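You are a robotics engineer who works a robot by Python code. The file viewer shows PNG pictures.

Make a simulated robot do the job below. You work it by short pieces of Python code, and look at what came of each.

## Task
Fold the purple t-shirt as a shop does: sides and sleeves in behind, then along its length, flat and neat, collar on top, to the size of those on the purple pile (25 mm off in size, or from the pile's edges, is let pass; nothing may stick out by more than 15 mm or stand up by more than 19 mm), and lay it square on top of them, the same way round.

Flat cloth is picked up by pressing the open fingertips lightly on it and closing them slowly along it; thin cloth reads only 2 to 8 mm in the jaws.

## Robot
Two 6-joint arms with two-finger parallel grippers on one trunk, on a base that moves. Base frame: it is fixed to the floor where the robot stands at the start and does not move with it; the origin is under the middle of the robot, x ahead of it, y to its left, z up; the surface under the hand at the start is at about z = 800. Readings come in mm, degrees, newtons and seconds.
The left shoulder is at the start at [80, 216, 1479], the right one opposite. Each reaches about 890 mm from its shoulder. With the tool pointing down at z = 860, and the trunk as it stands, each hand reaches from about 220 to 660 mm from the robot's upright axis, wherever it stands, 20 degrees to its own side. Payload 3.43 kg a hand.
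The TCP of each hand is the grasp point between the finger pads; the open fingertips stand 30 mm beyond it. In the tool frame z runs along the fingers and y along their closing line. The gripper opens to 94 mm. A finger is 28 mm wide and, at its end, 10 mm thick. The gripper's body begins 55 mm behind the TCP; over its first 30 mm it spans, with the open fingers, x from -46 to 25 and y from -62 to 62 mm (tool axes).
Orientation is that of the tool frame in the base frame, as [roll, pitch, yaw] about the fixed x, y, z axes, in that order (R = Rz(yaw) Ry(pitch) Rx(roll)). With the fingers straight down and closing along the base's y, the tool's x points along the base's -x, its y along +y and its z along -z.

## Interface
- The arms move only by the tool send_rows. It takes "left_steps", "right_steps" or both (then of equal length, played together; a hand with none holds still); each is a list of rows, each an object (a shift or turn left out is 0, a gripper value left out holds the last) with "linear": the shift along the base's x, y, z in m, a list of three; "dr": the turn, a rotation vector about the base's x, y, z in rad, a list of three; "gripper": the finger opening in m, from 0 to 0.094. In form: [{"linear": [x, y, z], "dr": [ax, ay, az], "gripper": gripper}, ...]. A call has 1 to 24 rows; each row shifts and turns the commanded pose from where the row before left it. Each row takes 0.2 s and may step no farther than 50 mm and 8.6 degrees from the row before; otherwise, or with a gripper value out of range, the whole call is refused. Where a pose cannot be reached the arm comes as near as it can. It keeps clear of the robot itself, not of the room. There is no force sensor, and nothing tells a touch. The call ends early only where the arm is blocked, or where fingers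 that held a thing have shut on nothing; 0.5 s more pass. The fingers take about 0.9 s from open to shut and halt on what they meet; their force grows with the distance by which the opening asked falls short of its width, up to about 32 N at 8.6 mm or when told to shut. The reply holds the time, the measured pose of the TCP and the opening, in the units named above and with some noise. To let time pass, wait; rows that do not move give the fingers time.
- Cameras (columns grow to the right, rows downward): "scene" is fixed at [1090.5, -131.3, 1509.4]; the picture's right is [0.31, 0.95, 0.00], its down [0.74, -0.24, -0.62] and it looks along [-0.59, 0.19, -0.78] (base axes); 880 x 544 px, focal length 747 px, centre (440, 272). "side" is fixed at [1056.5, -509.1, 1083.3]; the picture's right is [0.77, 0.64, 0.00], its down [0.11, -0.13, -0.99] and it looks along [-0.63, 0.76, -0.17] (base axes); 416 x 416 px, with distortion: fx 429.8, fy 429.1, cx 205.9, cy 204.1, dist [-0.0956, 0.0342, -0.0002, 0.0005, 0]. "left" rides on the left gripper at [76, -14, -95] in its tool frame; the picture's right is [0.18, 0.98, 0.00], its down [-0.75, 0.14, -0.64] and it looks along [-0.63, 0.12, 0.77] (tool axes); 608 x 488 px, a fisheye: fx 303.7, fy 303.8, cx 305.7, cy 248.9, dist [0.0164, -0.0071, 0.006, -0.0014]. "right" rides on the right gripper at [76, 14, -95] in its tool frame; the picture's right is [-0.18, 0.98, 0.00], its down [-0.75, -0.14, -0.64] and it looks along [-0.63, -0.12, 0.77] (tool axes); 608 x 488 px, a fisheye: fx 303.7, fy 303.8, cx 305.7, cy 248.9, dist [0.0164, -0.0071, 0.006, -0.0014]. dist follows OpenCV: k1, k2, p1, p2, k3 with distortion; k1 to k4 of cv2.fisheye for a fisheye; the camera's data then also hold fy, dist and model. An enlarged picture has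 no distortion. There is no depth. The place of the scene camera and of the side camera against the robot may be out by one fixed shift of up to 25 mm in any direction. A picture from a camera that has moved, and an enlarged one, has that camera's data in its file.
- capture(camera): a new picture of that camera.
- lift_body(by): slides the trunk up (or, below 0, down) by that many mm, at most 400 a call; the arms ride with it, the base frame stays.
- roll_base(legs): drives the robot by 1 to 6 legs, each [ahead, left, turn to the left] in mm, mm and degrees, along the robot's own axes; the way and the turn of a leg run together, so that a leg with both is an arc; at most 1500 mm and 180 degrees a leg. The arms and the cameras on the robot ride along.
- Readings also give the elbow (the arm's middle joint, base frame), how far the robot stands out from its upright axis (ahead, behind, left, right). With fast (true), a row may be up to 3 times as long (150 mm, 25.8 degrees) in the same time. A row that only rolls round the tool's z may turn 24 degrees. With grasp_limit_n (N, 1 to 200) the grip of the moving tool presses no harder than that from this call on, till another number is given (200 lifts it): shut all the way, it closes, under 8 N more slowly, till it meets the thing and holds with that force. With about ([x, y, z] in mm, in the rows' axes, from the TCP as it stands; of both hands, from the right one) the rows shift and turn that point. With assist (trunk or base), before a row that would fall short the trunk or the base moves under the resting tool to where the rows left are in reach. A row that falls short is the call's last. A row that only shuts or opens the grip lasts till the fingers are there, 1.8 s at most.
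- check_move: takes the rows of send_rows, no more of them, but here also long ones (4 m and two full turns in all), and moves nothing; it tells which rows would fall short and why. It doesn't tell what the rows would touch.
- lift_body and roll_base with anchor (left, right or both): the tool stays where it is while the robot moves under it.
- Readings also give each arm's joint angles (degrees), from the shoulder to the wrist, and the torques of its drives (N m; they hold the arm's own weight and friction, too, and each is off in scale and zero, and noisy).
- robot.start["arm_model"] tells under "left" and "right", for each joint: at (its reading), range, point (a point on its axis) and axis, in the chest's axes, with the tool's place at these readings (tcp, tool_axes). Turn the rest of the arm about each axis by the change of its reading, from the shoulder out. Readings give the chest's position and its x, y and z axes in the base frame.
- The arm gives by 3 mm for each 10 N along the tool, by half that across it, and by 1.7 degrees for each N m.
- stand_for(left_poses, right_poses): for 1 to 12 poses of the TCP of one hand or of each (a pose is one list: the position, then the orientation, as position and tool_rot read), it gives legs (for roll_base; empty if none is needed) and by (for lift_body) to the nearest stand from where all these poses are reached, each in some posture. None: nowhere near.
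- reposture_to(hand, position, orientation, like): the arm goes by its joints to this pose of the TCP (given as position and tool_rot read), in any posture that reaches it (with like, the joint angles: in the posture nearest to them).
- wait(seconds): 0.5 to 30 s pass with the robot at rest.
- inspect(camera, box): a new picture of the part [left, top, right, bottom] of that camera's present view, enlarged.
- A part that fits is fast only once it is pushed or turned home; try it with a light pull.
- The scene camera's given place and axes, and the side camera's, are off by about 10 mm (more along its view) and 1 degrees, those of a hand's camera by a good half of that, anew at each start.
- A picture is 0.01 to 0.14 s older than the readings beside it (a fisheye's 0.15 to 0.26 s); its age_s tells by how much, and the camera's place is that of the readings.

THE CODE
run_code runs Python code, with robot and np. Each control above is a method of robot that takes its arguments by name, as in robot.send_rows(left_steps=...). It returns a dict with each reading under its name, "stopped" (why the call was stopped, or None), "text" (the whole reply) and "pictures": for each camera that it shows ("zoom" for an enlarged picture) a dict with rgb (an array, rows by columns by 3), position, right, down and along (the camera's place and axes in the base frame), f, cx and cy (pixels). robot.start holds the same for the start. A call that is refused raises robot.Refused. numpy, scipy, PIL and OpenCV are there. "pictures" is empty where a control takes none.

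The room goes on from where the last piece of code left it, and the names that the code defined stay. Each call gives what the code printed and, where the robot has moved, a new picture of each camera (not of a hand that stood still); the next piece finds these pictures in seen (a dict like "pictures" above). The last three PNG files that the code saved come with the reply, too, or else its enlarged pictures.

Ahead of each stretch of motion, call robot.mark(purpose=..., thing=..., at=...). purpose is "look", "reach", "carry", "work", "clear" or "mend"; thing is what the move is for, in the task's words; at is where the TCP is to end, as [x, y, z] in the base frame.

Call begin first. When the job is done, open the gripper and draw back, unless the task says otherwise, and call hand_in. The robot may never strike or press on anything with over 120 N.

Request:
begin()

```text
The code runs in /workdir/runs/start0.
clock: 0.0
left_position: [558.5, 308.5, 1050.2]
left_tool_rot: [180.0, 0.0, 180.0]
left_gripper_width: 93.9
left_joint angles: [11.0, 24.0, 0.0, 89.5, 0.0, -113.6, -11.0]
left_joint torques: [-1.17, 19.86, 0.41, 8.9, -0.04, -0.02, 0.17]
left_elbow: [258.0, 250.0, 1163.0]
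right_position: [493.9, -190.9, 1011.9]
right_tool_rot: [180.0, 0.0, -179.9]
right_gripper_width: 93.9
right_joint angles: [-3.4, 11.2, 0.0, 101.2, 0.0, -112.4, 3.3]
right_joint torques: [-0.41, 12.59, -1.26, 6.38, 0.14, -0.05, 0.08]
right_elbow: [186.0, -209.0, 1130.0]
trunk travel left (down, up): [-810.0, 30.0]
robot x, y, heading: [4.0, 0.6, 0.1]
stands out: [600.0, 330.0, 370.0, 300.0]
chest position: [0.4, 0.0, 1478.5]
chest axes: [[1.0, 0.0, -0.0002], [0.0, 1.0, 0.0], [0.0002, 0.0, 1.0]]
at 0 s; pictures: scene, right, left, side
```

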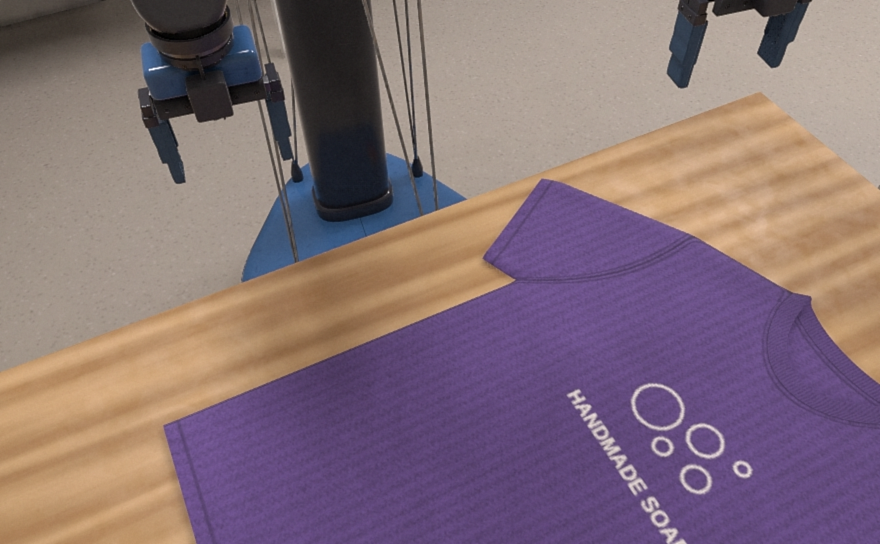

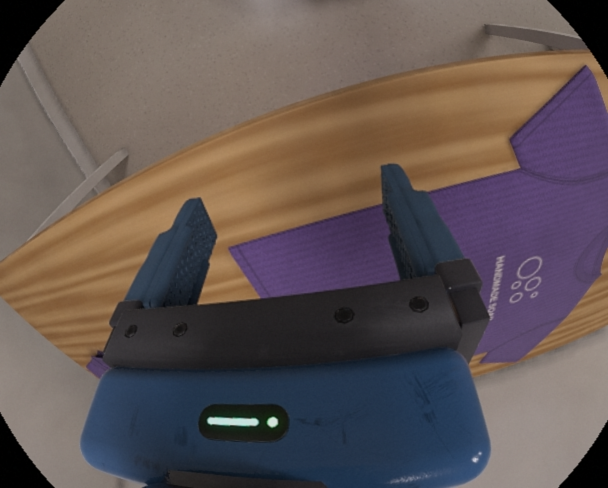

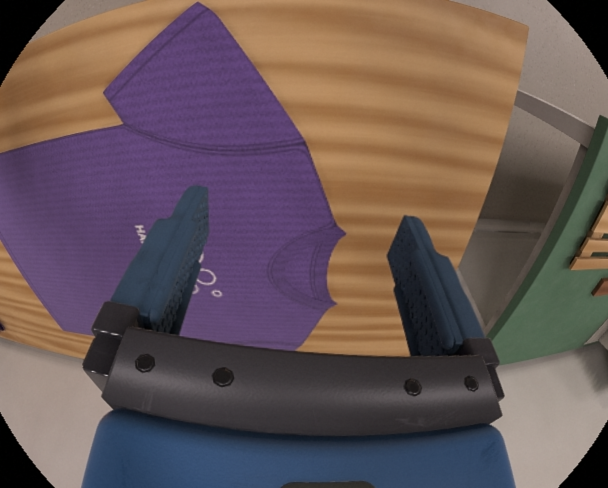

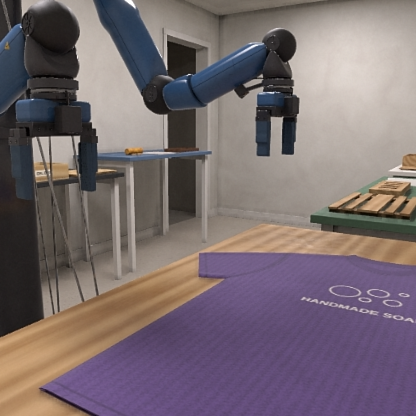

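```python
import numpy as np, json
from PIL import Image
s=robot.start
for k,v in s.items():
    if k!='pictures': print(k, v)
for k,p in s['pictures'].items():
    print(k, {a:(b if a!='rgb' else b.shape) for a,b in p.items()})
r=robot.inspect(camera='right', box=[0,240,200,420])
print(r['text'])
r=robot.inspect(camera='left', box=[0,240,160,400])
import os; print(os.listdir('.'))
```

```text
stopped None
text clock: 0.0
left_position: [558.5, 308.5, 1050.2]
left_tool_rot: [180.0, 0.0, 180.0]
left_gripper_width: 93.9
left_joint angles: [11.0, 24.0, 0.0, 89.5, 0.0, -113.6, -11.0]
left_joint torques: [-1.17, 19.86, 0.41, 8.9, -0.04, -0.02, 0.17]
left_elbow: [258.0, 250.0, 1163.0]
right_position: [493.9, -190.9, 1011.9]
right_tool_rot: [180.0, 0.0, -179.9]
right_gripper_width: 93.9
right_joint angles: [-3.4, 11.2, 0.0, 101.2, 0.0, -112.4, 3.3]
right_joint torques: [-0.41, 12.59, -1.26, 6.38, 0.14, -0.05, 0.08]
right_elbow: [186.0, -209.0, 1130.0]
trunk travel left (down, up): [-810.0, 30.0]
robot x, y, heading: [4.0, 0.6, 0.1]
stands out: [600.0, 330.0, 370.0, 300.0]
chest position: [0.4, 0.0, 1478.5]
chest axes: [[1.0, 0.0, -0.0002], [0.0, 1.0, 0.0], [0.0002, 0.0, 1.0]]
clock 0.0
left_position [558.5, 308.5, 1050.2]
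left_tool_rot [180.0, 0.0, 180.0]
left_gripper_width 93.9
left_joint angles [11.0, 24.0, 0.0, 89.5, 0.0, -113.6, -11.0]
left_joint torques [-1.17, 19.86, 0.41, 8.9, -0.04, -0.02, 0.17]
left_elbow [258.0, 250.0, 1163.0]
right_position [493.9, -190.9, 1011.9]
right_tool_rot [180.0, 0.0, -179.9]
right_gripper_width 93.9
right_joint angles [-3.4, 11.2, 0.0, 101.2, 0.0, -112.4, 3.3]
right_joint torques [-0.41, 12.59, -1.26, 6.38, 0.14, -0.05, 0.08]
right_elbow [186.0, -209.0, 1130.0]
trunk travel left (down, up) [-810.0, 30.0]
robot x, y, heading [4.0, 0.6, 0.1]
stands out [600.0, 330.0, 370.0, 300.0]
chest position [0.4, 0.0, 1478.5]
chest axes [[1.0, 0.0, -0.0002], [0.0, 1.0, 0.0], [0.0002, 0.0, 1.0]]
arm_model {'left': {'at': [10.98, 24.02, 0.0, 89.53, -0.01, -113.56, -10.97], 'range': [[-107.0, 107.0], [-66.0, 124.0], [0.0, 0.0], [2.0, 147.0], [-164.0, 164.0], [-115.0, 115.0], [-172.0, 172.0]], 'point': [[79.6, 215.6, 102.1], [79.6, 215.6, 0.2], [123.1, 224.0, -99.1], [257.7, 250.2, -315.7], [363.7, 270.7, -309.0], [558.0, 308.4, -222.6], [558.0, 308.4, -292.6]], 'axis': [[-0.0002, 0.0, 1.0], [0.1905, -0.9817, 0.0], [0.0, 0.0, 0.0], [0.1905, -0.9817, 0.0], [-0.8998, -0.1747, -0.3998], [0.1906, -0.9817, -0.0001], [-0.0001, -0.0001, 1.0]], 'slides': [False, False, False, False, False, False, False], 'tcp': [558.0, 308.5, -427.6], 'tool_axes': [[-1.0, -0.0003, -0.0001], [-0.0003, 1.0, 0.0001], [0.0001, 0.0001, -1.0]]}, 'right': {'at': [-3.41, 11.18, 0.0, 101.24, 0.02, -112.37, 3.31], 'range': [[-107.0, 107.0], [-66.0, 124.0], [0.0, 0.0], [2.0, 147.0], [-164.0, 164.0], [-115.0, 115.0], [-172.0, 172.0]], 'point': [[79.6, -215.7, 102.1], [79.6, -215.7, 0.2], [100.7, -214.4, -106.4], [186.1, -209.3, -348.1], [293.9, -202.9, -343.6], [493.2, -191.0, -261.2], [493.3, -191.0, -331.2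]], 'axis': [[0.0002, 0.0, -1.0], [0.0595, -0.9982, 0.0], [0.0, 0.0, 0.0], [0.0595, -0.9982, 0.0], [0.9227, 0.055, 0.3815], [0.0596, -0.9982, -0.0003], [0.001, 0.0004, -1.0]], 'slides': [False, False, False, False, False, False, False], 'tcp': [493.4, -190.9, -466.2], 'tool_axes': [[-1.0, -0.0019, -0.001], [-0.0019, 1.0, 0.0004], [0.001, 0.0004, -1.0]]}}
scene {'position': array([1090.5, -131.3, 1509.4]), 'right': array([0.3071, 0.9517, 0.    ]), 'down': array([ 0.7445, -0.2402, -0.6229]), 'along': array([-0.5928,  0.1913, -0.7823]), 'f': 747.3, 'cx': 440.0, 'cy': 272.0, 'age_s': 0.092, 'rgb': (544, 880, 3)}
right {'position': array([ 418. , -176.6, 1106.4]), 'right': array([1.811e-01, 9.835e-01, 9.000e-04]), 'down': array([ 0.7532, -0.1393,  0.6427]), 'along': array([ 0.6322, -0.1158, -0.766 ]), 'f': 303.7, 'cx': 305.7, 'cy': 248.9, 'fy': 303.8, 'dist': array([ 0.0164, -0.0071,  0.006 , -0.0014]), 'model': 'fisheye', 'age_s': 0.251, 'rgb': (488, 608, 3)}
left {'position': array([ 481.4,  293.7, 1145.8]), 'right': array([-1.854e-01,  9.827e-01,  4.000e-04]), 'down': array([0.7533, 0.1419, 0.6422]), 'along': array([ 0.631 ,  0.1193, -0.7666]), 'f': 303.7, 'cx': 305.7, 'cy': 248.9, 'fy': 303.8, 'dist': array([ 0.0164, -0.0071,  0.006 , -0.0014]), 'model': 'fisheye', 'age_s': 0.164, 'rgb': (488, 608, 3)}
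side {'position': array([1056.5, -509.1, 1083.3]), 'right': array([0.7662, 0.6426, 0.    ]), 'down': array([ 0.1089, -0.1299, -0.9855]), 'along': array([-0.6333,  0.7552, -0.1695]), 'f': 429.8, 'cx': 205.9, 'cy': 204.1, 'fy': 429.1, 'dist': array([-0.0956,  0.0342, -0.0002,  0.0005,  0.    ]), 'model': 'radial', 'age_s': 0.077, 'rgb': (416, 416, 3)}
0.91 times; it has an f, cx and cy of its own
['now.json', '.link', '.new', '.mark', '.shown', 'printed.txt', 'pics']
at 0 s; pictures: 002_zoom.png, 003_zoom.png
```

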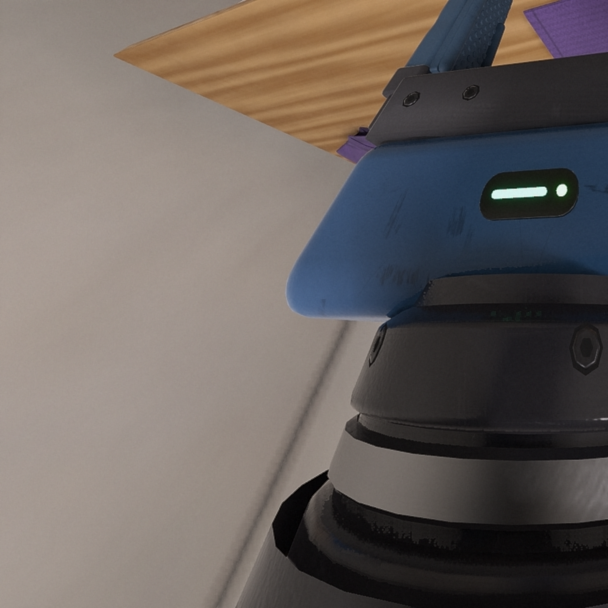

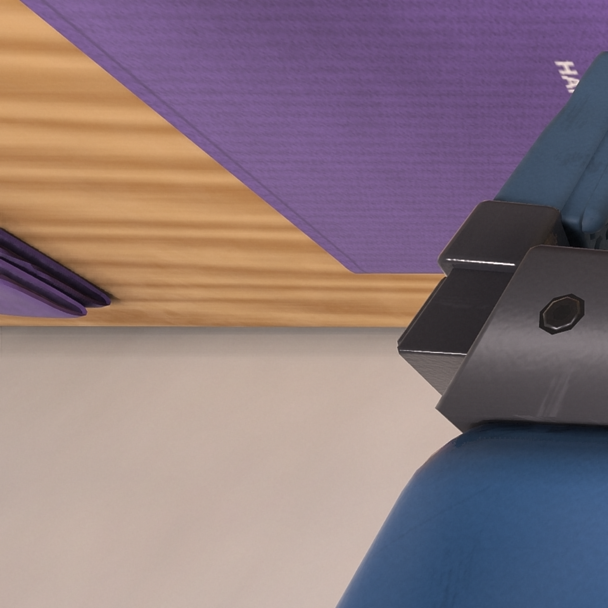

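```python
import cv2
from PIL import ImageDraw
def proj(p,P):
    P=np.asarray(P,float); d=P-np.asarray(p['position'])
    x=d@np.asarray(p['right']); y=d@np.asarray(p['down']); z=d@np.asarray(p['along'])
    m=p.get('model'); fy=p.get('fy',p['f'])
    if m=='fisheye':
        r=np.hypot(x,y)+1e-9; th=np.arctan2(r,z); k=p['dist']
        td=th*(1+k[0]*th**2+k[1]*th**4+k[2]*th**6+k[3]*th**8)
        u=p['f']*td*x/r+p['cx']; v=fy*td*y/r+p['cy']; ok=th<1.45
    else:
        zz=np.where(z>1e-6,z,1e-6); a=x/zz;b=y/zz; ok=z>0
        if m=='radial':
            k=p['dist']; r2=a*a+b*b; ok=ok&(r2<0.8); g=1+k[0]*r2+k[1]*r2**2+k[4]*r2**3
            a,b=a*g+2*k[2]*a*b+k[3]*(r2+2*a*a), b*g+k[2]*(r2+2*b*b)+2*k[3]*a*b
        u=p['f']*a+p['cx']; v=fy*b+p['cy']
    return u,v,ok
def ray(p,u,v):
    m=p.get('model'); fy=p.get('fy',p['f'])
    a=(u-p['cx'])/p['f']; b=(v-p['cy'])/fy
    if m=='fisheye':
        k=p['dist']; td=np.hypot(a,b); th=td
        for i in range(20): th=td/(1+k[0]*th**2+k[1]*th**4+k[2]*th**6+k[3]*th**8)
        s=np.sin(th)/max(td,1e-9); l=np.array([a*s,b*s,np.cos(th)])
    else:
        if m=='radial':
            K=np.array([[p['f'],0,p['cx']],[0,fy,p['cy']],[0,0,1]])
            a,b=cv2.undistortPoints(np.array([[[u,v]]],float),K,np.array(p['dist']))[0,0]
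        l=np.array([a,b,1.]); l/=np.linalg.norm(l)
    return l[0]*np.asarray(p['right'])+l[1]*np.asarray(p['down'])+l[2]*np.asarray(p['along'])
def hit(p,u,v,z=800):
    d=ray(p,u,v); o=np.asarray(p['position']); return o+d*(z-o[2])/d[2]
def tri(obs):
    A=np.zeros((3,3));b=np.zeros(3)
    for p,u,v in obs:
        d=ray(p,u,v);M=np.eye(3)-np.outer(d,d);A+=M;b+=M@np.asarray(p['position'])
    X=np.linalg.solve(A,b)
    return X,[round(float(np.linalg.norm(np.cross(X-np.asarray(p['position']),ray(p,u,v)))),1) for p,u,v in obs]
def ortho(p,xr=(200,1300),yr=(-1000,750),z=800,s=0.6,grid=100,name=None):
    # image: up = +x, left = +y
    xs=np.arange(xr[1],xr[0],-1/s); ys=np.arange(yr[1],yr[0],-1/s)
    X,Y=np.meshgrid(xs,ys,indexing='ij'); P=np.stack([X,Y,np.full_like(X,z)],-1)
    u,v,ok=proj(p,P); u=np.where(ok,u,-10); v=np.where(ok,v,-10)
    im=cv2.remap(np.ascontiguousarray(p['rgb']).astype(np.uint8),u.astype(np.float32),v.astype(np.float32),cv2.INTER_CUBIC)
    if grid:
        ov=im.copy()
        for x in range(int(np.ceil(xr[0]/grid)*grid),int(xr[1]),grid):
            r=int(round((xr[1]-x)*s)); cv2.line(ov,(0,r),(im.shape[1],r),(0,255,255),1); cv2.putText(im,str(x),(2,r-2),0,0.4,(255,255,0),1);cv2.putText(ov,str(x),(2,r-2),0,0.4,(255,255,0),1)
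        for y in range(int(np.ceil(yr[0]/grid)*grid),int(yr[1]),grid):
            c=int(round((yr[1]-y)*s)); cv2.line(ov,(c,0),(c,im.shape[0]),(0,255,255),1); cv2.putText(im,str(y),(c+2,12),0,0.4,(255,255,0),1);cv2.putText(ov,str(y),(c+2,12),0,0.4,(255,255,0),1)
        im=cv2.addWeighted(im,0.7,ov,0.3,0)
    if name: Image.fromarray(im).save(name)
    return im
P0=robot.start['pictures']
for c in ['scene','left','right']: ortho(P0[c],name=f'o_{c}.png')
```

```text
at 0 s; pictures: o_scene.png, o_left.png, o_right.png
```

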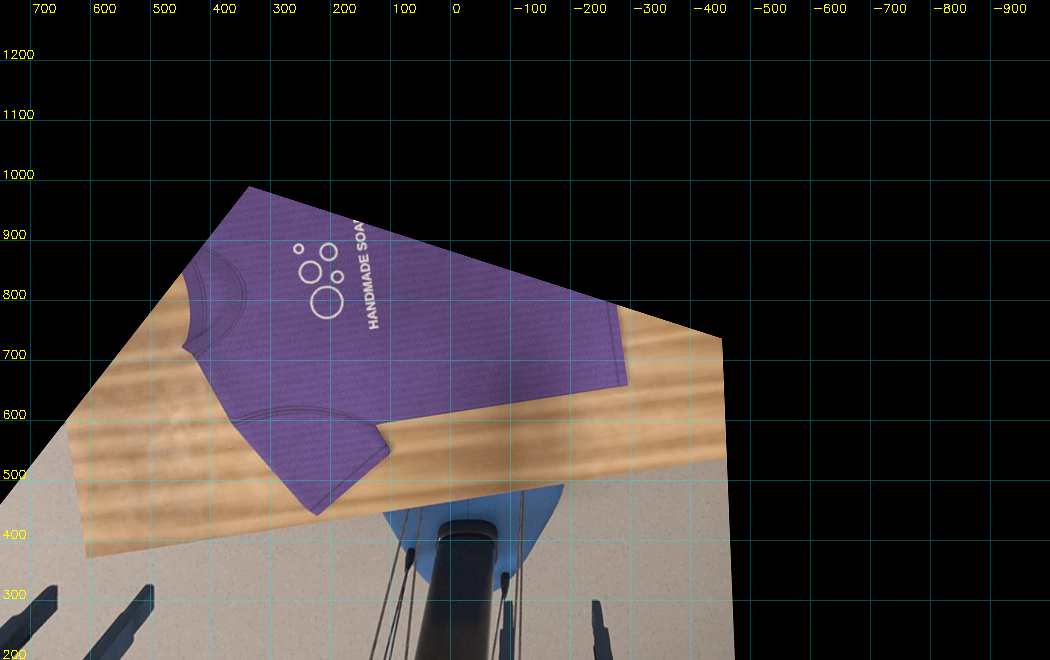

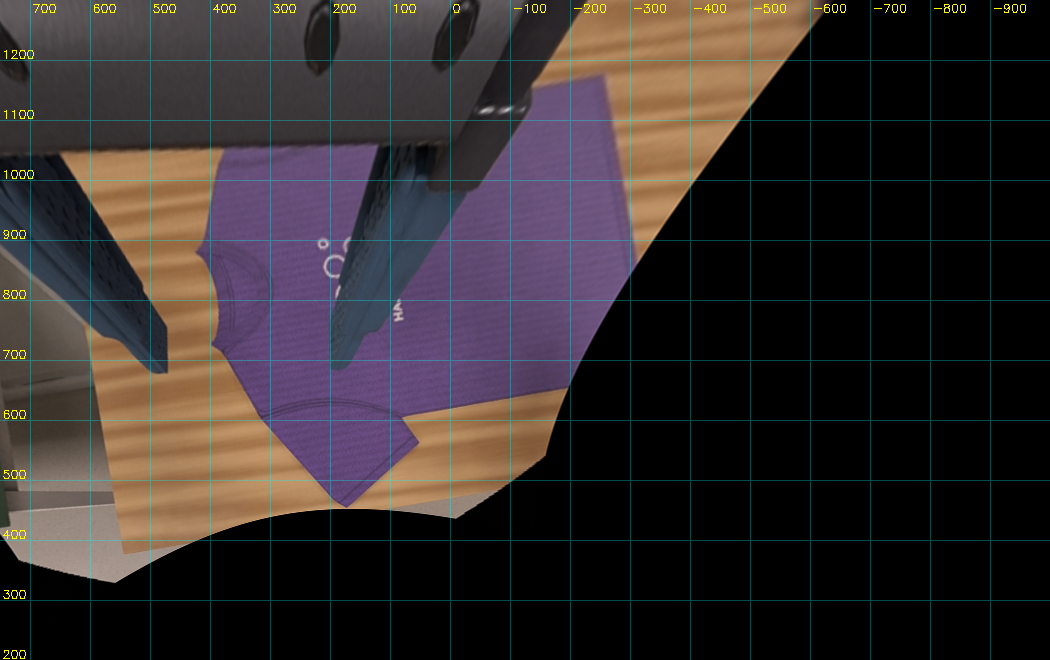

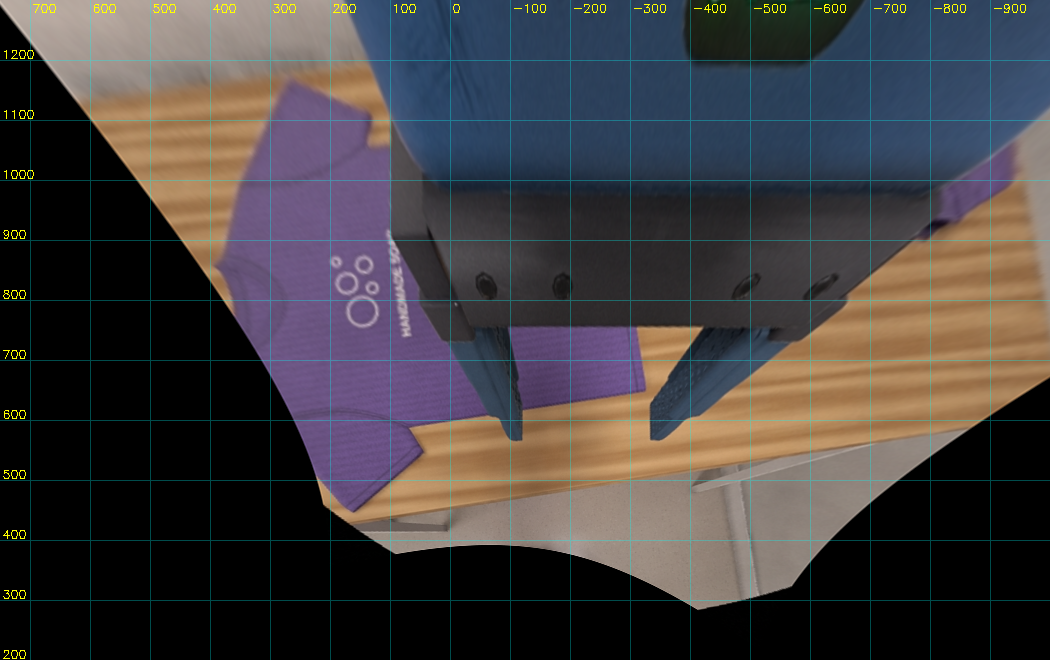

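```python
Z={}
Z['collar']=robot.inspect(camera='scene', box=[720,260,880,440])['pictures']['zoom']
Z['floorR']=robot.inspect(camera='right', box=[60,0,460,240])['pictures']['zoom']
Z['base']=robot.inspect(camera='scene', box=[220,0,500,300])['pictures']['zoom']
print({a:(b if a!='rgb' else b.shape) for a,b in Z['collar'].items()})
```

```text
{'position': array([1090.5, -131.3, 1509.4]), 'right': array([0.3071, 0.9517, 0.    ]), 'down': array([ 0.7445, -0.2402, -0.6229]), 'along': array([-0.5928,  0.1913, -0.7823]), 'f': 2258.5, 'cx': -449.8, 'cy': 36.3, 'age_s': 0.092, 'rgb': (544, 880, 3)}
at 0 s; pictures: 004_zoom.png, 005_zoom.png, 006_zoom.png
```

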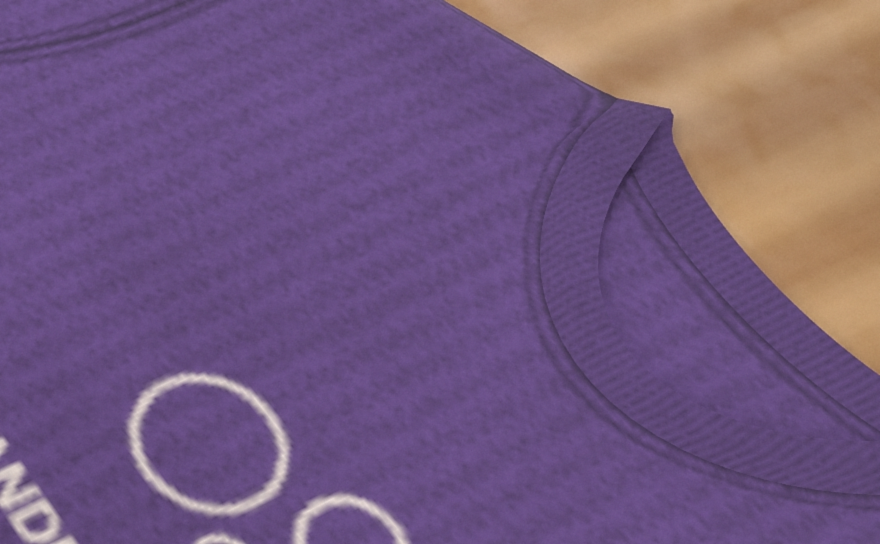

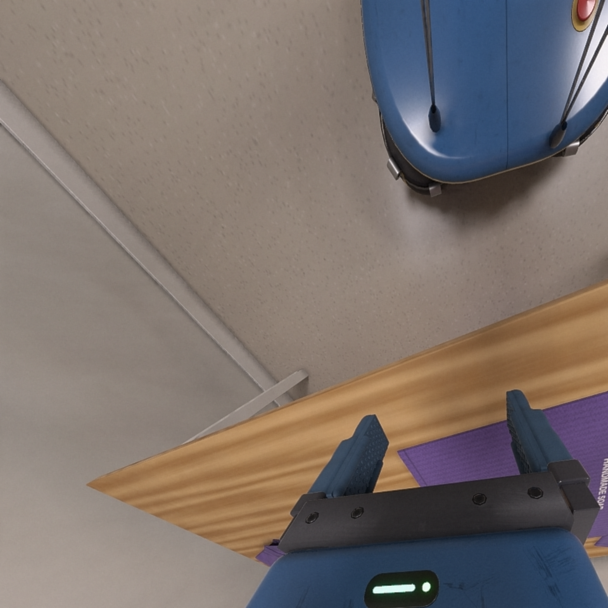

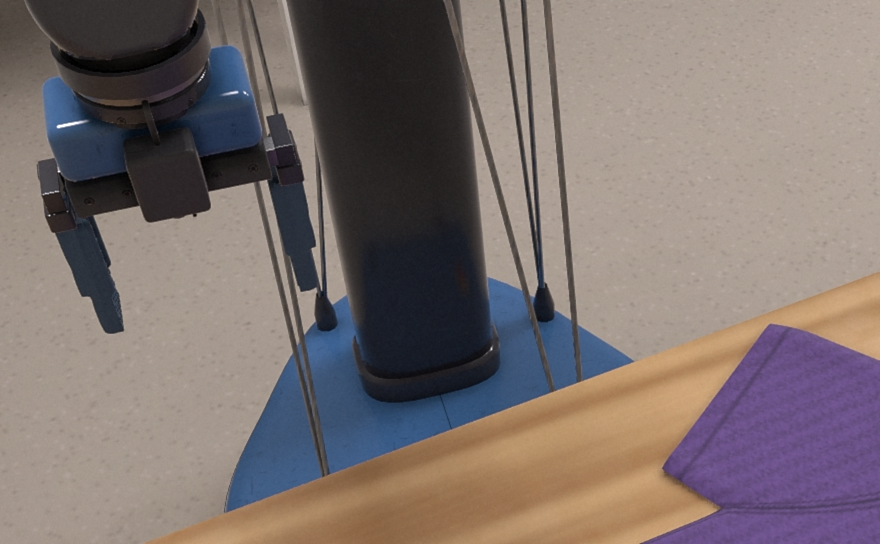

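```python
f=Z['floorR']
for z in (100,200,300): print(z,hit(f,434,125,z).round(),hit(f,557,140,z).round(),hit(f,470,180,z).round())
print('leg',hit(f,303,378,0).round(),'skirt',hit(f,0,125,0).round(),hit(f,280,405,0).round(),hit(f,15,105,0).round())
print('corner',hit(f,87,486).round())
Z['s1']=robot.inspect(camera='side', box=[0,130,180,340])['pictures']['zoom']
Z['fl2']=robot.inspect(camera='right', box=[220,0,420,60])['pictures']['zoom']
Z['fl3']=robot.inspect(camera='right', box=[400,0,608,200])['pictures']['zoom']
```

```text
100 [ 103. -167.  100.] [188. 164. 100.] [214. -83. 100.]
200 [ 135. -168.  200.] [211. 130. 200.] [234. -92. 200.]
300 [ 166. -169.  300.] [234.  96. 300.] [ 254. -101.  300.]
leg [  687. -1026.     0.] skirt [ -161. -1436.     0.] [  804. -1255.     0.] [ -177. -1343.     0.]
corner [  622. -1027.   800.]
at 0 s; pictures: 007_zoom.png, 008_zoom.png, 009_zoom.png
```

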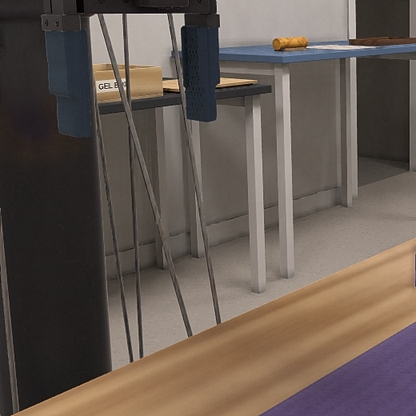

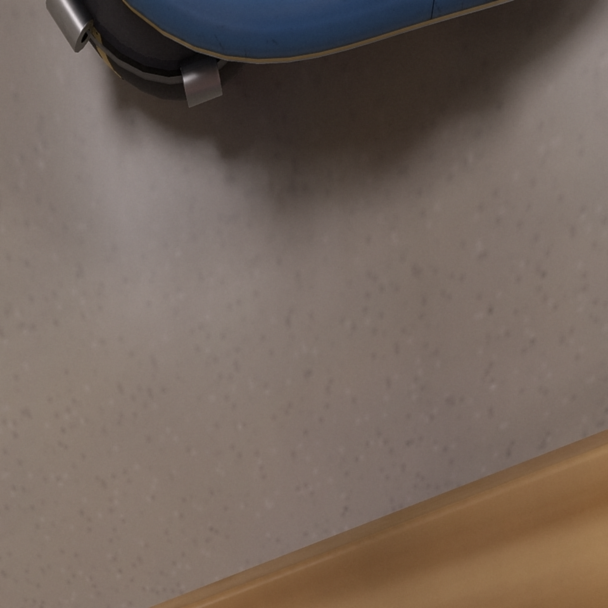

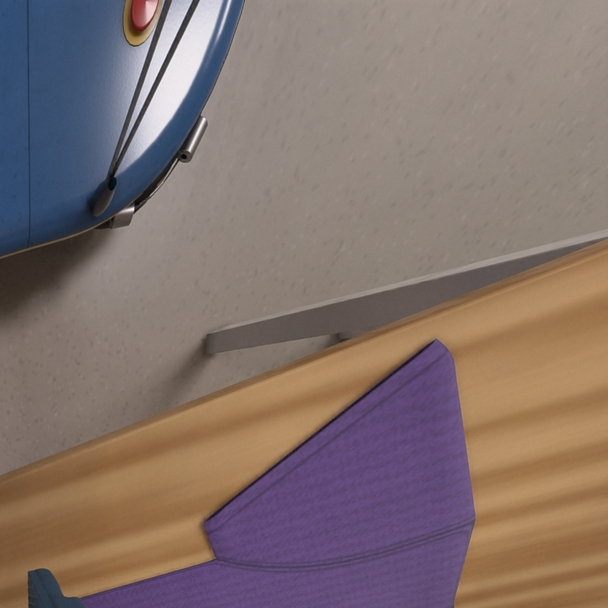

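```python
from scipy.spatial.transform import Rotation as Rot, Slerp
R0=np.diag([-1.,1,-1])
def Rz(d): return Rot.from_euler('z',d,degrees=True).as_matrix()
def Ry(d): return Rot.from_euler('y',d,degrees=True).as_matrix()
def Rx(d): return Rot.from_euler('x',d,degrees=True).as_matrix()
def ori(yaw,tilt=0,roll=0): return Rz(yaw)@Ry(-tilt)@R0@Rz(roll)
def rpy(R): return Rot.from_matrix(R).as_euler('xyz',degrees=True)
def fromrpy(e): return Rot.from_euler('xyz',e,degrees=True).as_matrix()
CMD={}
LAST=robot.start
def sync(r):
    global LAST
    LAST=r
    for h in ('left','right'):
        g=CMD[h][2] if h in CMD else 94.
        CMD[h]=(np.array(r[h+'_position'],float),fromrpy(r[h+'_tool_rot']),g)
sync(robot.start)
def rows_from(h,poses,start=None):
    p,R,g=start or CMD[h]; out=[]
    for q,Q,gg in poses:
        row={'linear':((np.asarray(q)-p)/1000).tolist(),'dr':Rot.from_matrix(Q@R.T).as_rotvec().tolist()}
        if gg is not None: row['gripper']=float(gg)/1000
        out.append(row); p=np.asarray(q,float);R=Q
    return out
def seg(s,e,n,ease=True):
    p,R,g=s; q,Q,gg=e; rv=Rot.from_matrix(Q@R.T).as_rotvec(); out=[]
    for i in range(1,n+1):
        t=i/n
        if ease: t=0.5*t+0.5*(3*t*t-2*t**3)
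        out.append((np.asarray(p)+(np.asarray(q)-p)*t,Rot.from_rotvec(rv*t).as_matrix()@R,None if gg is None else (gg if g is None else g+(gg-g)*t)))
    return out
def show(r):
    print('t',r['clock'],'stopped',r['stopped'])
    for h in('left','right'): print(h,r[h+'_position'],r[h+'_tool_rot'],'w',r[h+'_gripper_width'],'q',r[h+'_joint angles'],'el',r[h+'_elbow'])
    print('base',r['robot x, y, heading'],'chest',r['chest position'])
look=(np.array([600,-430,1200.]),ori(-45,22),None)
L=seg(CMD['right'],look,9)
print(robot.check_move(right_steps=rows_from('right',L))['text'])
print(hit(Z['fl3'],210,345,0).round())
for z in (200,250,300):print(hit(P0['scene'],296,178,z).round(),hit(P0['scene'],418,174,z).round())
```

```text
every row is in reach
[431. 495.   0.]
[-296.  -60.  200.] [-217.  233.  200.]
[-243.  -63.  250.] [-167.  219.  250.]
[-191.  -66.  300.] [-117.  205.  300.]
at 0 s; pictures: scene, side
```

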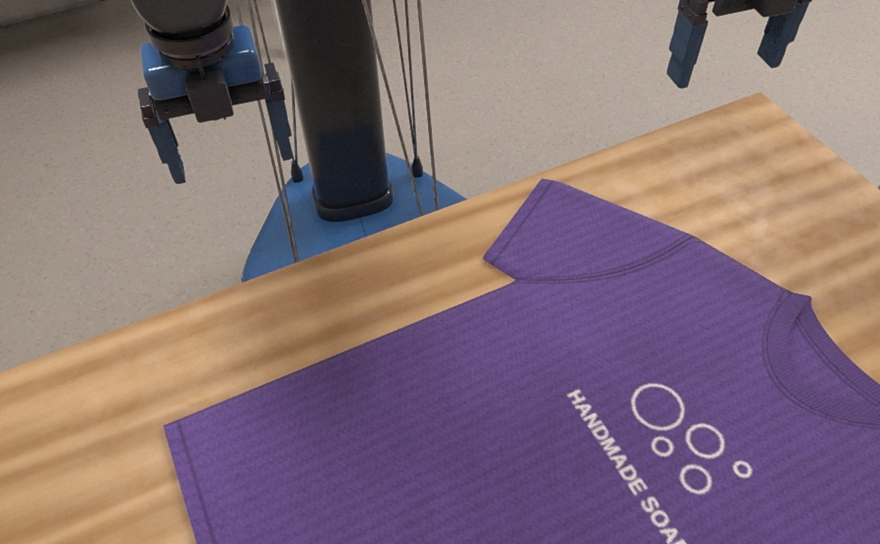

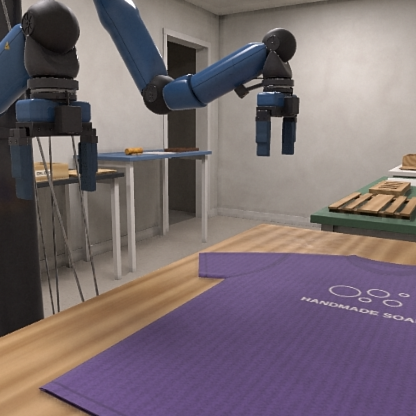

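```python
def run(left=None,right=None,**kw):
    n=len(left or right); r=None
    if left and right: assert len(left)==len(right)
    for i in range(0,n,24):
        a={}
        if left: a['left_steps']=rows_from('left',left[i:i+24])
        if right: a['right_steps']=rows_from('right',right[i:i+24])
        r=robot.send_rows(**a,**kw)
        for h,L in(('left',left),('right',right)):
            if L:
                part=L[i:i+24]; gs=[x[2] for x in part if x[2] is not None]
                CMD[h]=(np.array(part[-1][0],float),part[-1][1],gs[-1] if gs else CMD[h][2])
        global LAST; LAST=r
        if r['stopped']:
            print('STOPPED',r['text']); sync(r); return r
    return r
robot.mark(purpose='look',thing='purple pile',at=[600,-430,1200])
r=run(right=L); show(r)
P1={'right':robot.capture(camera='right')['pictures']['right']}
ortho(P1['right'],xr=(400,1400),yr=(-1200,200),s=0.7,name='o1.png')
```

```text
t 2.5 stopped None
left [558.7, 308.6, 1049.9] [180.0, 0.0, 180.0] w 93.9 q [11.0, 24.1, 0.0, 89.4, 0.0, -113.5, -11.0] el [258.0, 250.0, 1163.0]
right [600.3, -430.3, 1200.7] [179.9, 21.9, 135.1] w 93.9 q [19.1, 34.5, 0.0, 98.7, -10.1, -112.9, 20.3] el [303.0, -293.0, 1201.0]
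base [4.0, 0.6, 0.1] chest [0.3, 0.1, 1478.5]
at 2 s; pictures: scene, right, side, o1.png
```

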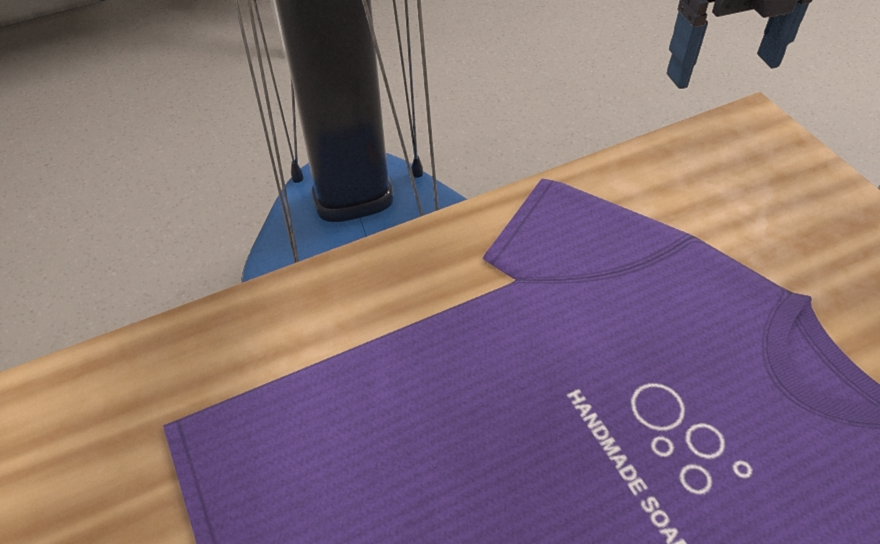

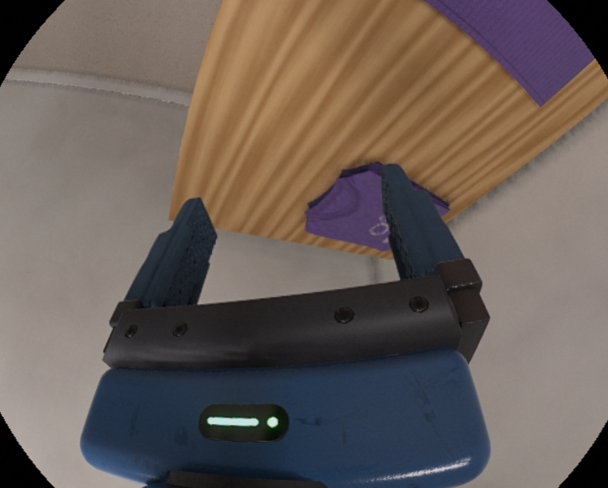

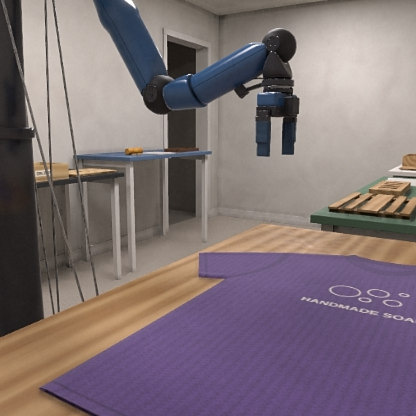

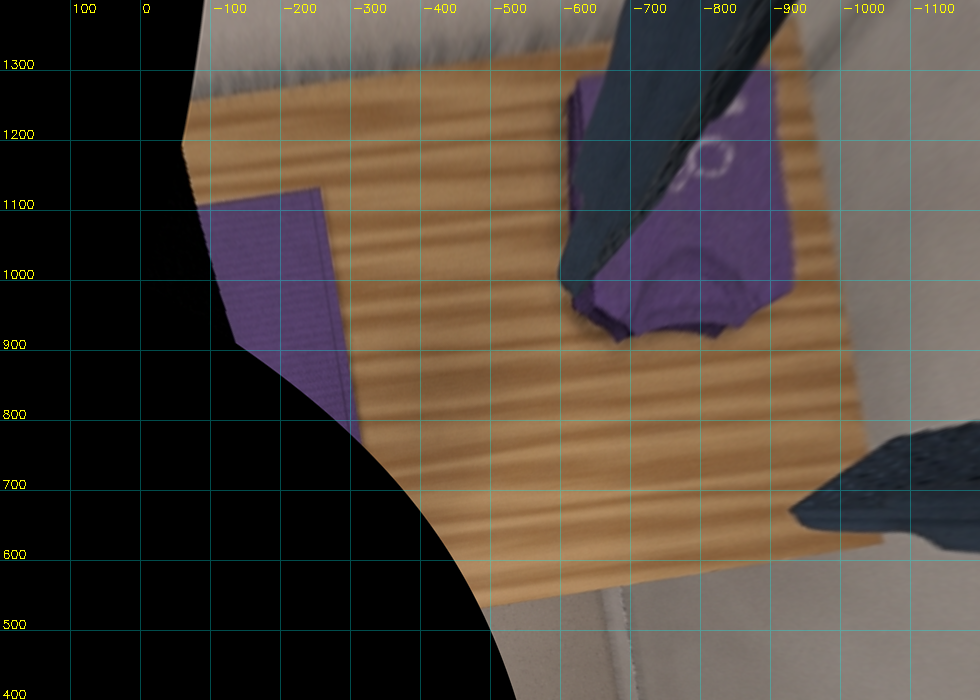

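```python
Z['pile1']=robot.inspect(camera='right', box=[295,140,460,275])['pictures']['zoom']
ortho(Z['pile1'],xr=(800,1350),yr=(-1000,-520),z=830,s=1.6,grid=50,name='o1.png')
Image.fromarray(Z['pile1']['rgb']).save('z.png')
```

```text
at 2 s; pictures: o1.png, z.png
```

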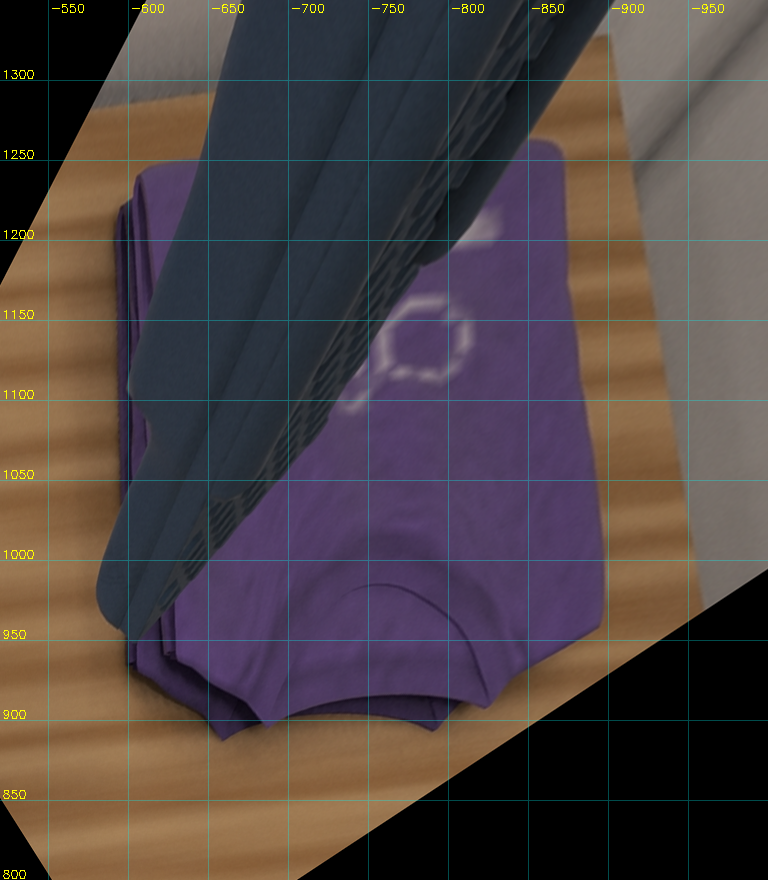

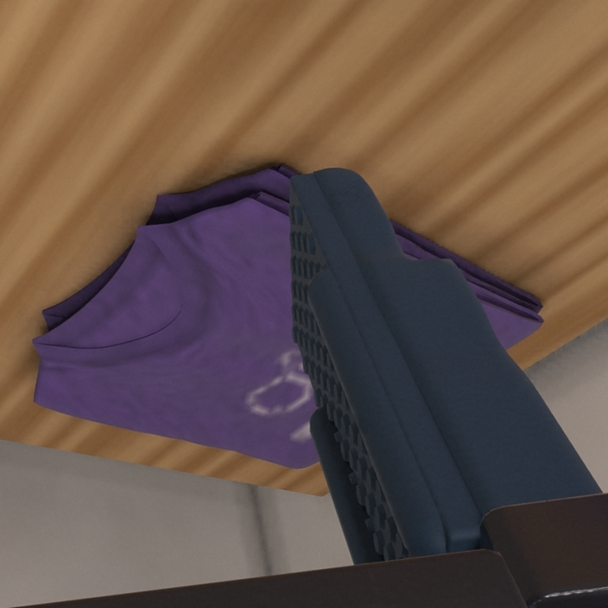

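```python
def zoom(cam,box,key):
    Z[key]=robot.inspect(camera=cam,box=box)['pictures']['zoom']; return Z[key]
zoom('left',[90,0,350,210],'L_a'); zoom('left',[120,170,360,360],'L_b'); zoom('right',[420,0,608,140],'R1_a')
```

```text
at 2 s; pictures: 016_zoom.png, 017_zoom.png, 018_zoom.png
```

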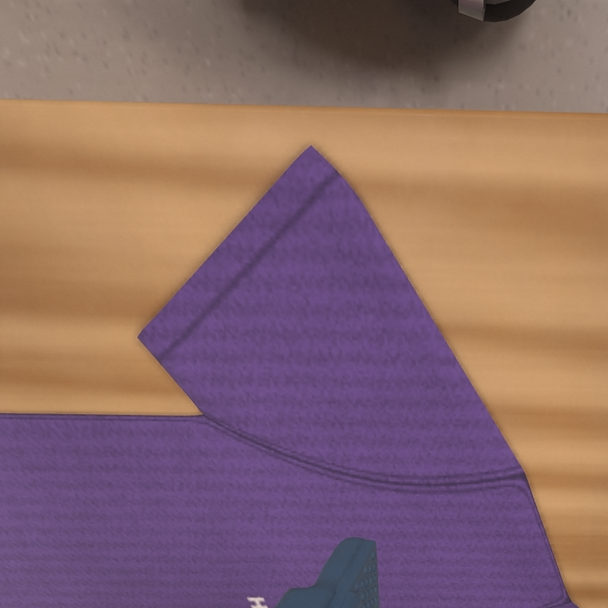

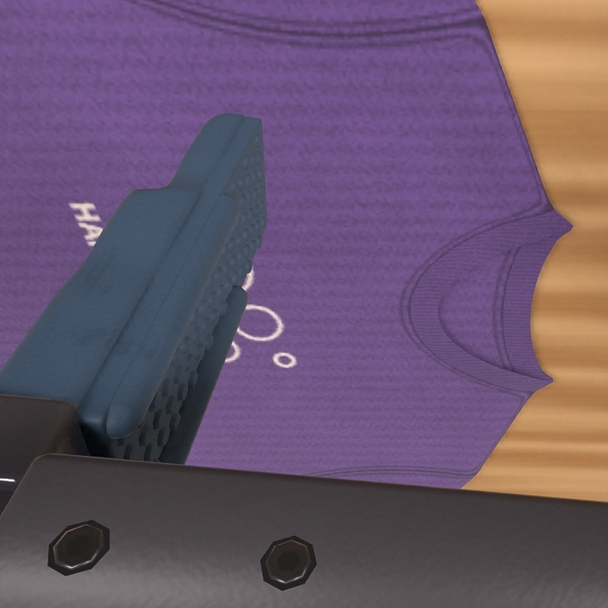

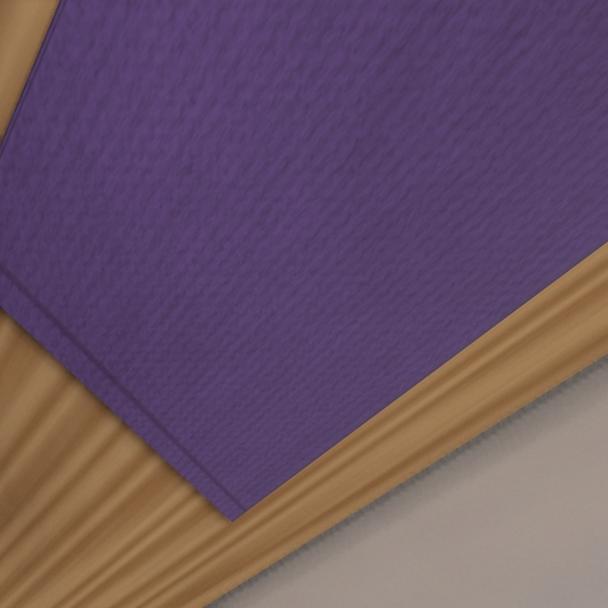

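```python
zoom('side',[180,215,416,345],'S_a'); zoom('side',[240,70,320,170],'S_f'); zoom('scene',[650,0,830,110],'C_f')
```

```text
at 2 s; pictures: 019_zoom.png, 020_zoom.png, 021_zoom.png
```

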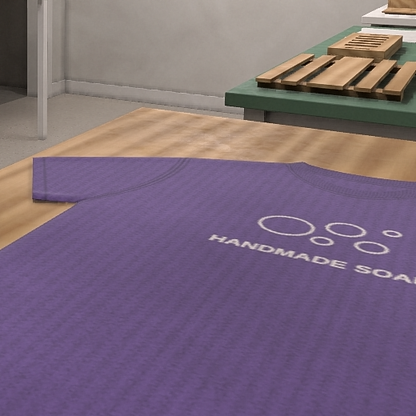

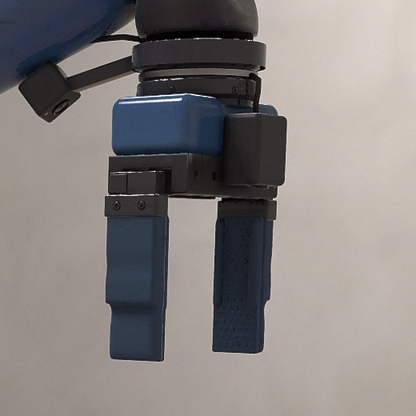

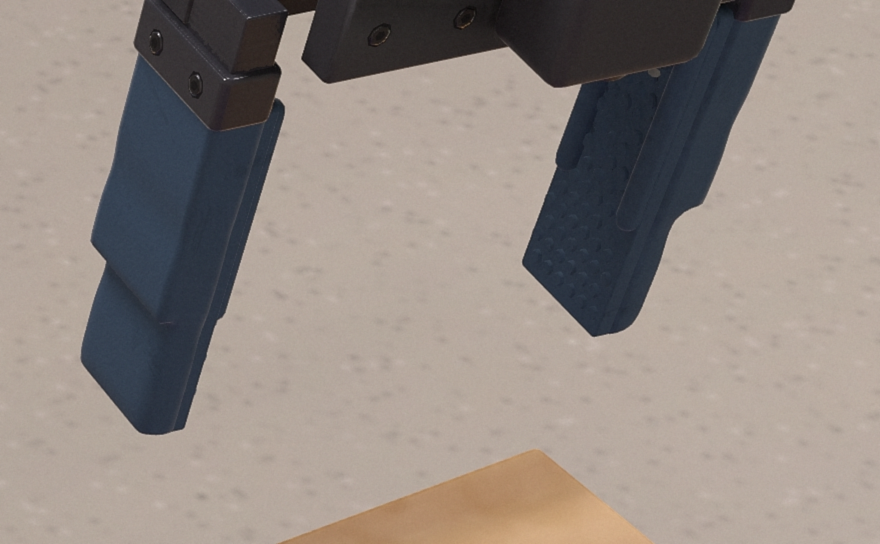

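```python
from scipy.optimize import least_squares
zoom('left',[0,240,160,400],'L_c')
CAMOF={}
def tag(p,c): p['cam']=c; return p
for c in P0: tag(P0[c],c)
tag(P1['right'],'right')
for k,c in dict(collar='scene',floorR='right',base='scene',s1='side',fl2='right',fl3='right',pile1='right',L_a='left',L_b='left',L_c='left',R1_a='right',S_a='side',S_f='side',C_f='scene').items(): tag(Z[k],c)
# hand-camera corrections live in the tool frame
TOOL={}
def settool(p,r): p['tool']=(np.array(r[p['cam']+'_position'],float),fromrpy(r[p['cam']+'_tool_rot']))
for p in [P0['left'],P0['right']]+[Z[k] for k in('floorR','fl2','fl3')]: settool(p,robot.start)
for p in [P1['right']]+[Z[k] for k in('pile1','L_a','L_b','L_c','R1_a')]: settool(p,LAST)
CAL={c:np.zeros(6) for c in('scene','side','left','right')}
def corr(p,cal=None):
    cal=(cal or CAL)[p['cam']]; q=dict(p); t=cal[:3]; w=np.radians(cal[3:])
    if 'tool' in p: Rt=p['tool'][1]; t=Rt@t; w=Rt@w
    D=Rot.from_rotvec(w).as_matrix()
    q['position']=np.asarray(p['position'])+t
    for k in('right','down','along'): q[k]=D@np.asarray(p[k])
    return q
sc,sd,l0,r0,r1=P0['scene'],P0['side'],P0['left'],P0['right'],P1['right']
OBS={
'T1':[(Z['L_a'],311,146),(Z['fl3'],437,339),(Z['S_a'],33,157),(Z['base'],772,324)],
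'U1':[(Z['L_a'],137,337),(Z['fl3'],203,524),(Z['S_a'],32,199),(Z['base'],664,468)],
'A1':[(Z['L_a'],203,414),(Z['fl3'],217,560),(Z['base'],720,508),(Z['S_a'],79,203)],
'S1':[(sc,699,238),(Z['L_a'],524,471),(Z['fl3'],475,520)],
'C1':[(Z['collar'],671,109),(Z['L_b'],573,227),(Z['S_a'],303,162)],
'C2':[(Z['L_b'],553,380)],
'H1':[(sc,164,426),(sd,39,388),(Z['floorR'],398,451)],
'H2':[(Z['R1_a'],233,521),(Z['L_c'],358,273)],
'big':[(sc,657,406.5),(Z['S_a'],285,225),(r0,529,267)],
'small':[(sc,742,469),(Z['L_b'],285,360),(Z['S_a'],393,233),(r0,533.5,294.5)],
'mid':[(sc,705,440),(Z['L_b'],259,323),(Z['S_a'],346,230)],
'TC1':[(Z['C_f'],539,450),(l0,528,27),(Z['S_a'],152,104)],
'TC2':[(Z['floorR'],87,486),(r1,169,219)],
}
lp=np.array([558.6,308.5,1050.]); rp=np.array([493.9,-190.9,1011.9])
FIX=[(Z['C_f'],523,263,lp+[-13,47,-30]),(Z['C_f'],594,336,lp+[13,47,-30]),(Z['C_f'],185,428,lp+[13,-47,-30]),
(Z['S_f'],213,350,lp+[-13,47,-30]),(Z['S_f'],257,352,lp+[13,47,-30]),(Z['S_f'],163,360,lp+[13,-47,-30]),
(Z['base'],123,331,rp+[13,-47,-30]),(Z['base'],303,291,rp+[13,47,-30]),(Z['L_b'],261,119,lp+[-13,-47,-30])]
def ba(OBS,FIX,zprior=(803,10),free=(),verbose=True):
    names=list(OBS); cams=list(CAL)
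    x0=np.r_[np.concatenate([CAL[c] for c in cams]),zprior[0],np.concatenate([hit(corr(OBS[n][0][0]),*OBS[n][0][1:],z=zprior[0]) for n in names])]
    def un(x):
        cal={c:x[6*i:6*i+6] for i,c in enumerate(cams)}; pts={}
        for i,n in enumerate(names):
            P=x[25+3*i:28+3*i].copy()
            pts[n]=P
        return cal,x[24],pts
    def res(x,info=None):
        cal,z0,pts=un(x); o=[]; cache={}
        def cc(p):
            if id(p) not in cache: cache[id(p)]=corr(p,cal)
            return cache[id(p)]
        for n in names:
            if not n.startswith('p_'): o.append((pts[n][2]-(z0-3 if n.startswith('TC') else z0))/1.0)
            for p,u,v in OBS[n]:
                q=cc(p); a,b,_=proj(q,pts[n]); s=max(1.0,p['f']*0.0015)
                o+=[(a-u)/s,(b-v)/s]
                if info is not None: info.append((n,p['cam'],round(float(a-u),1),round(float(b-v),1)))
        for p,u,v,P in FIX:
            q=cc(p); a,b,_=proj(q,P); s=p['f']*1.2/np.linalg.norm(P-q['position'])
            o+=[(a-u)/s,(b-v)/s]
            if info is not None: info.append(('fix',p['cam'],round(float(a-u),1),round(float(b-v),1)))
        for c in cams:
            st,sr=(4,0.4) if c in('left','right') else (15,0.8)
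            o+=list(cal[c][:3]/st)+list(cal[c][3:]/sr)
        o.append((z0-zprior[0])/zprior[1])
        return np.array(o,float)
    s=least_squares(res,x0,loss='soft_l1',f_scale=2); cal,z0,pts=un(s.x); info=[]; res(s.x,info)
    if verbose:
        print([i for i in info if max(abs(i[2]),abs(i[3]))>2]); print('z0',z0,'cost',s.cost)
        for c in cams: print(c,cal[c].round(2))
    return cal,z0,pts
cal,z0,pts=ba(OBS,FIX); CAL.update(cal)
for n,P in pts.items(): print(n,P.round(1))
d=pts['TC1']-pts['TC2']; print('edge ang',np.degrees(np.arctan2(-d[0],d[1])),np.linalg.norm(d))
print('hem w',np.linalg.norm(pts['H1']-pts['H2']),'len',np.linalg.norm((pts['H1']+pts['H2'])/2-(pts['C1']+pts['C2'])/2))
```

```text
[('U1', 'scene', -2.9, 1.4), ('A1', 'scene', 2.5, 0.2), ('S1', 'scene', -4.4, -2.2), ('TC1', 'scene', 4.5, 0.7), ('TC1', 'side', -6.1, 1.9), ('fix', 'scene', -0.2, 2.5), ('fix', 'scene', -2.5, 0.5), ('fix', 'scene', 2.9, -1.6), ('fix', 'side', 2.2, -0.6), ('fix', 'scene', 2.7, -1.3), ('fix', 'scene', -4.0, 0.8), ('fix', 'left', 0.6, -6.7)]
z0 802.3695240652668 cost 45.724212035517326
scene [ -8.79 -18.45 -15.93  -0.89   0.25   0.56]
side [ 8.25 -7.38 -5.39 -0.28 -0.03  0.85]
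left [5.4  1.8  2.72 0.01 0.26 1.15]
right [  4.38   6.16 -11.2    0.15  -0.3    0.07]
T1 [445.7 178.  802.4]
U1 [550.4  56.8 803. ]
A1 [592.4  84.1 801.8]
S1 [595.3 316.1 801.5]
C1 [718.2 395.1 802.1]
C2 [868.  417.7 802.4]
H1 [ 657.6 -324.4  802.2]
H2 [1143.6 -247.5  802.5]
big [791.3 162.8 802.4]
small [878.3 209.2 802.8]
mid [840.6 191.2 802.5]
TC1 [378.  546.2 799.9]
TC2 [  628.2 -1065.9   799.3]
edge ang 8.822640293111638 1631.4301628287271
hem w 492.09354038000413 len 700.623975541048
at 2 s; pictures: 022_zoom.png
```

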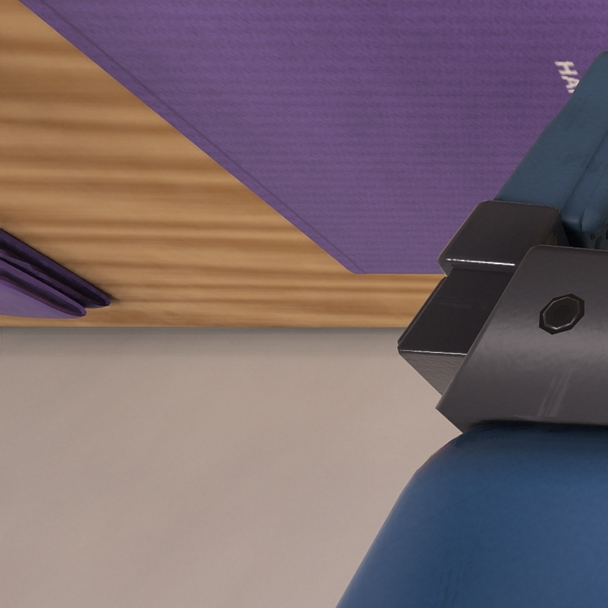

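```python
for k,c,box in [('L_f1','left',[160,170,240,270]),('L_f2','left',[370,200,450,300]),('R_f1','right',[165,185,245,285]),('R_f2','right',[355,150,435,250])]:
    zoom(c,box,k); tag(Z[k],c); settool(Z[k],LAST)
def draw_tips(p,w=94):
    q=corr(p); im=p['rgb'].copy(); t,R=p['tool']
    for sx in(-14,14):
        for sy in(-1,1):
            for dz in (30,0):
                u,v,_=proj(q,t+R@np.array([sx,sy*w/2,dz])); cv2.circle(im,(int(u),int(v)),4,(255,0,0) if dz else (0,255,0),1)
    return im
Image.fromarray(np.vstack([np.hstack([draw_tips(Z['L_f1']),draw_tips(Z['L_f2'])]),np.hstack([draw_tips(Z['R_f1']),draw_tips(Z['R_f2'])])])).save('tips.png')
```

```text
at 2 s; pictures: tips.png
```

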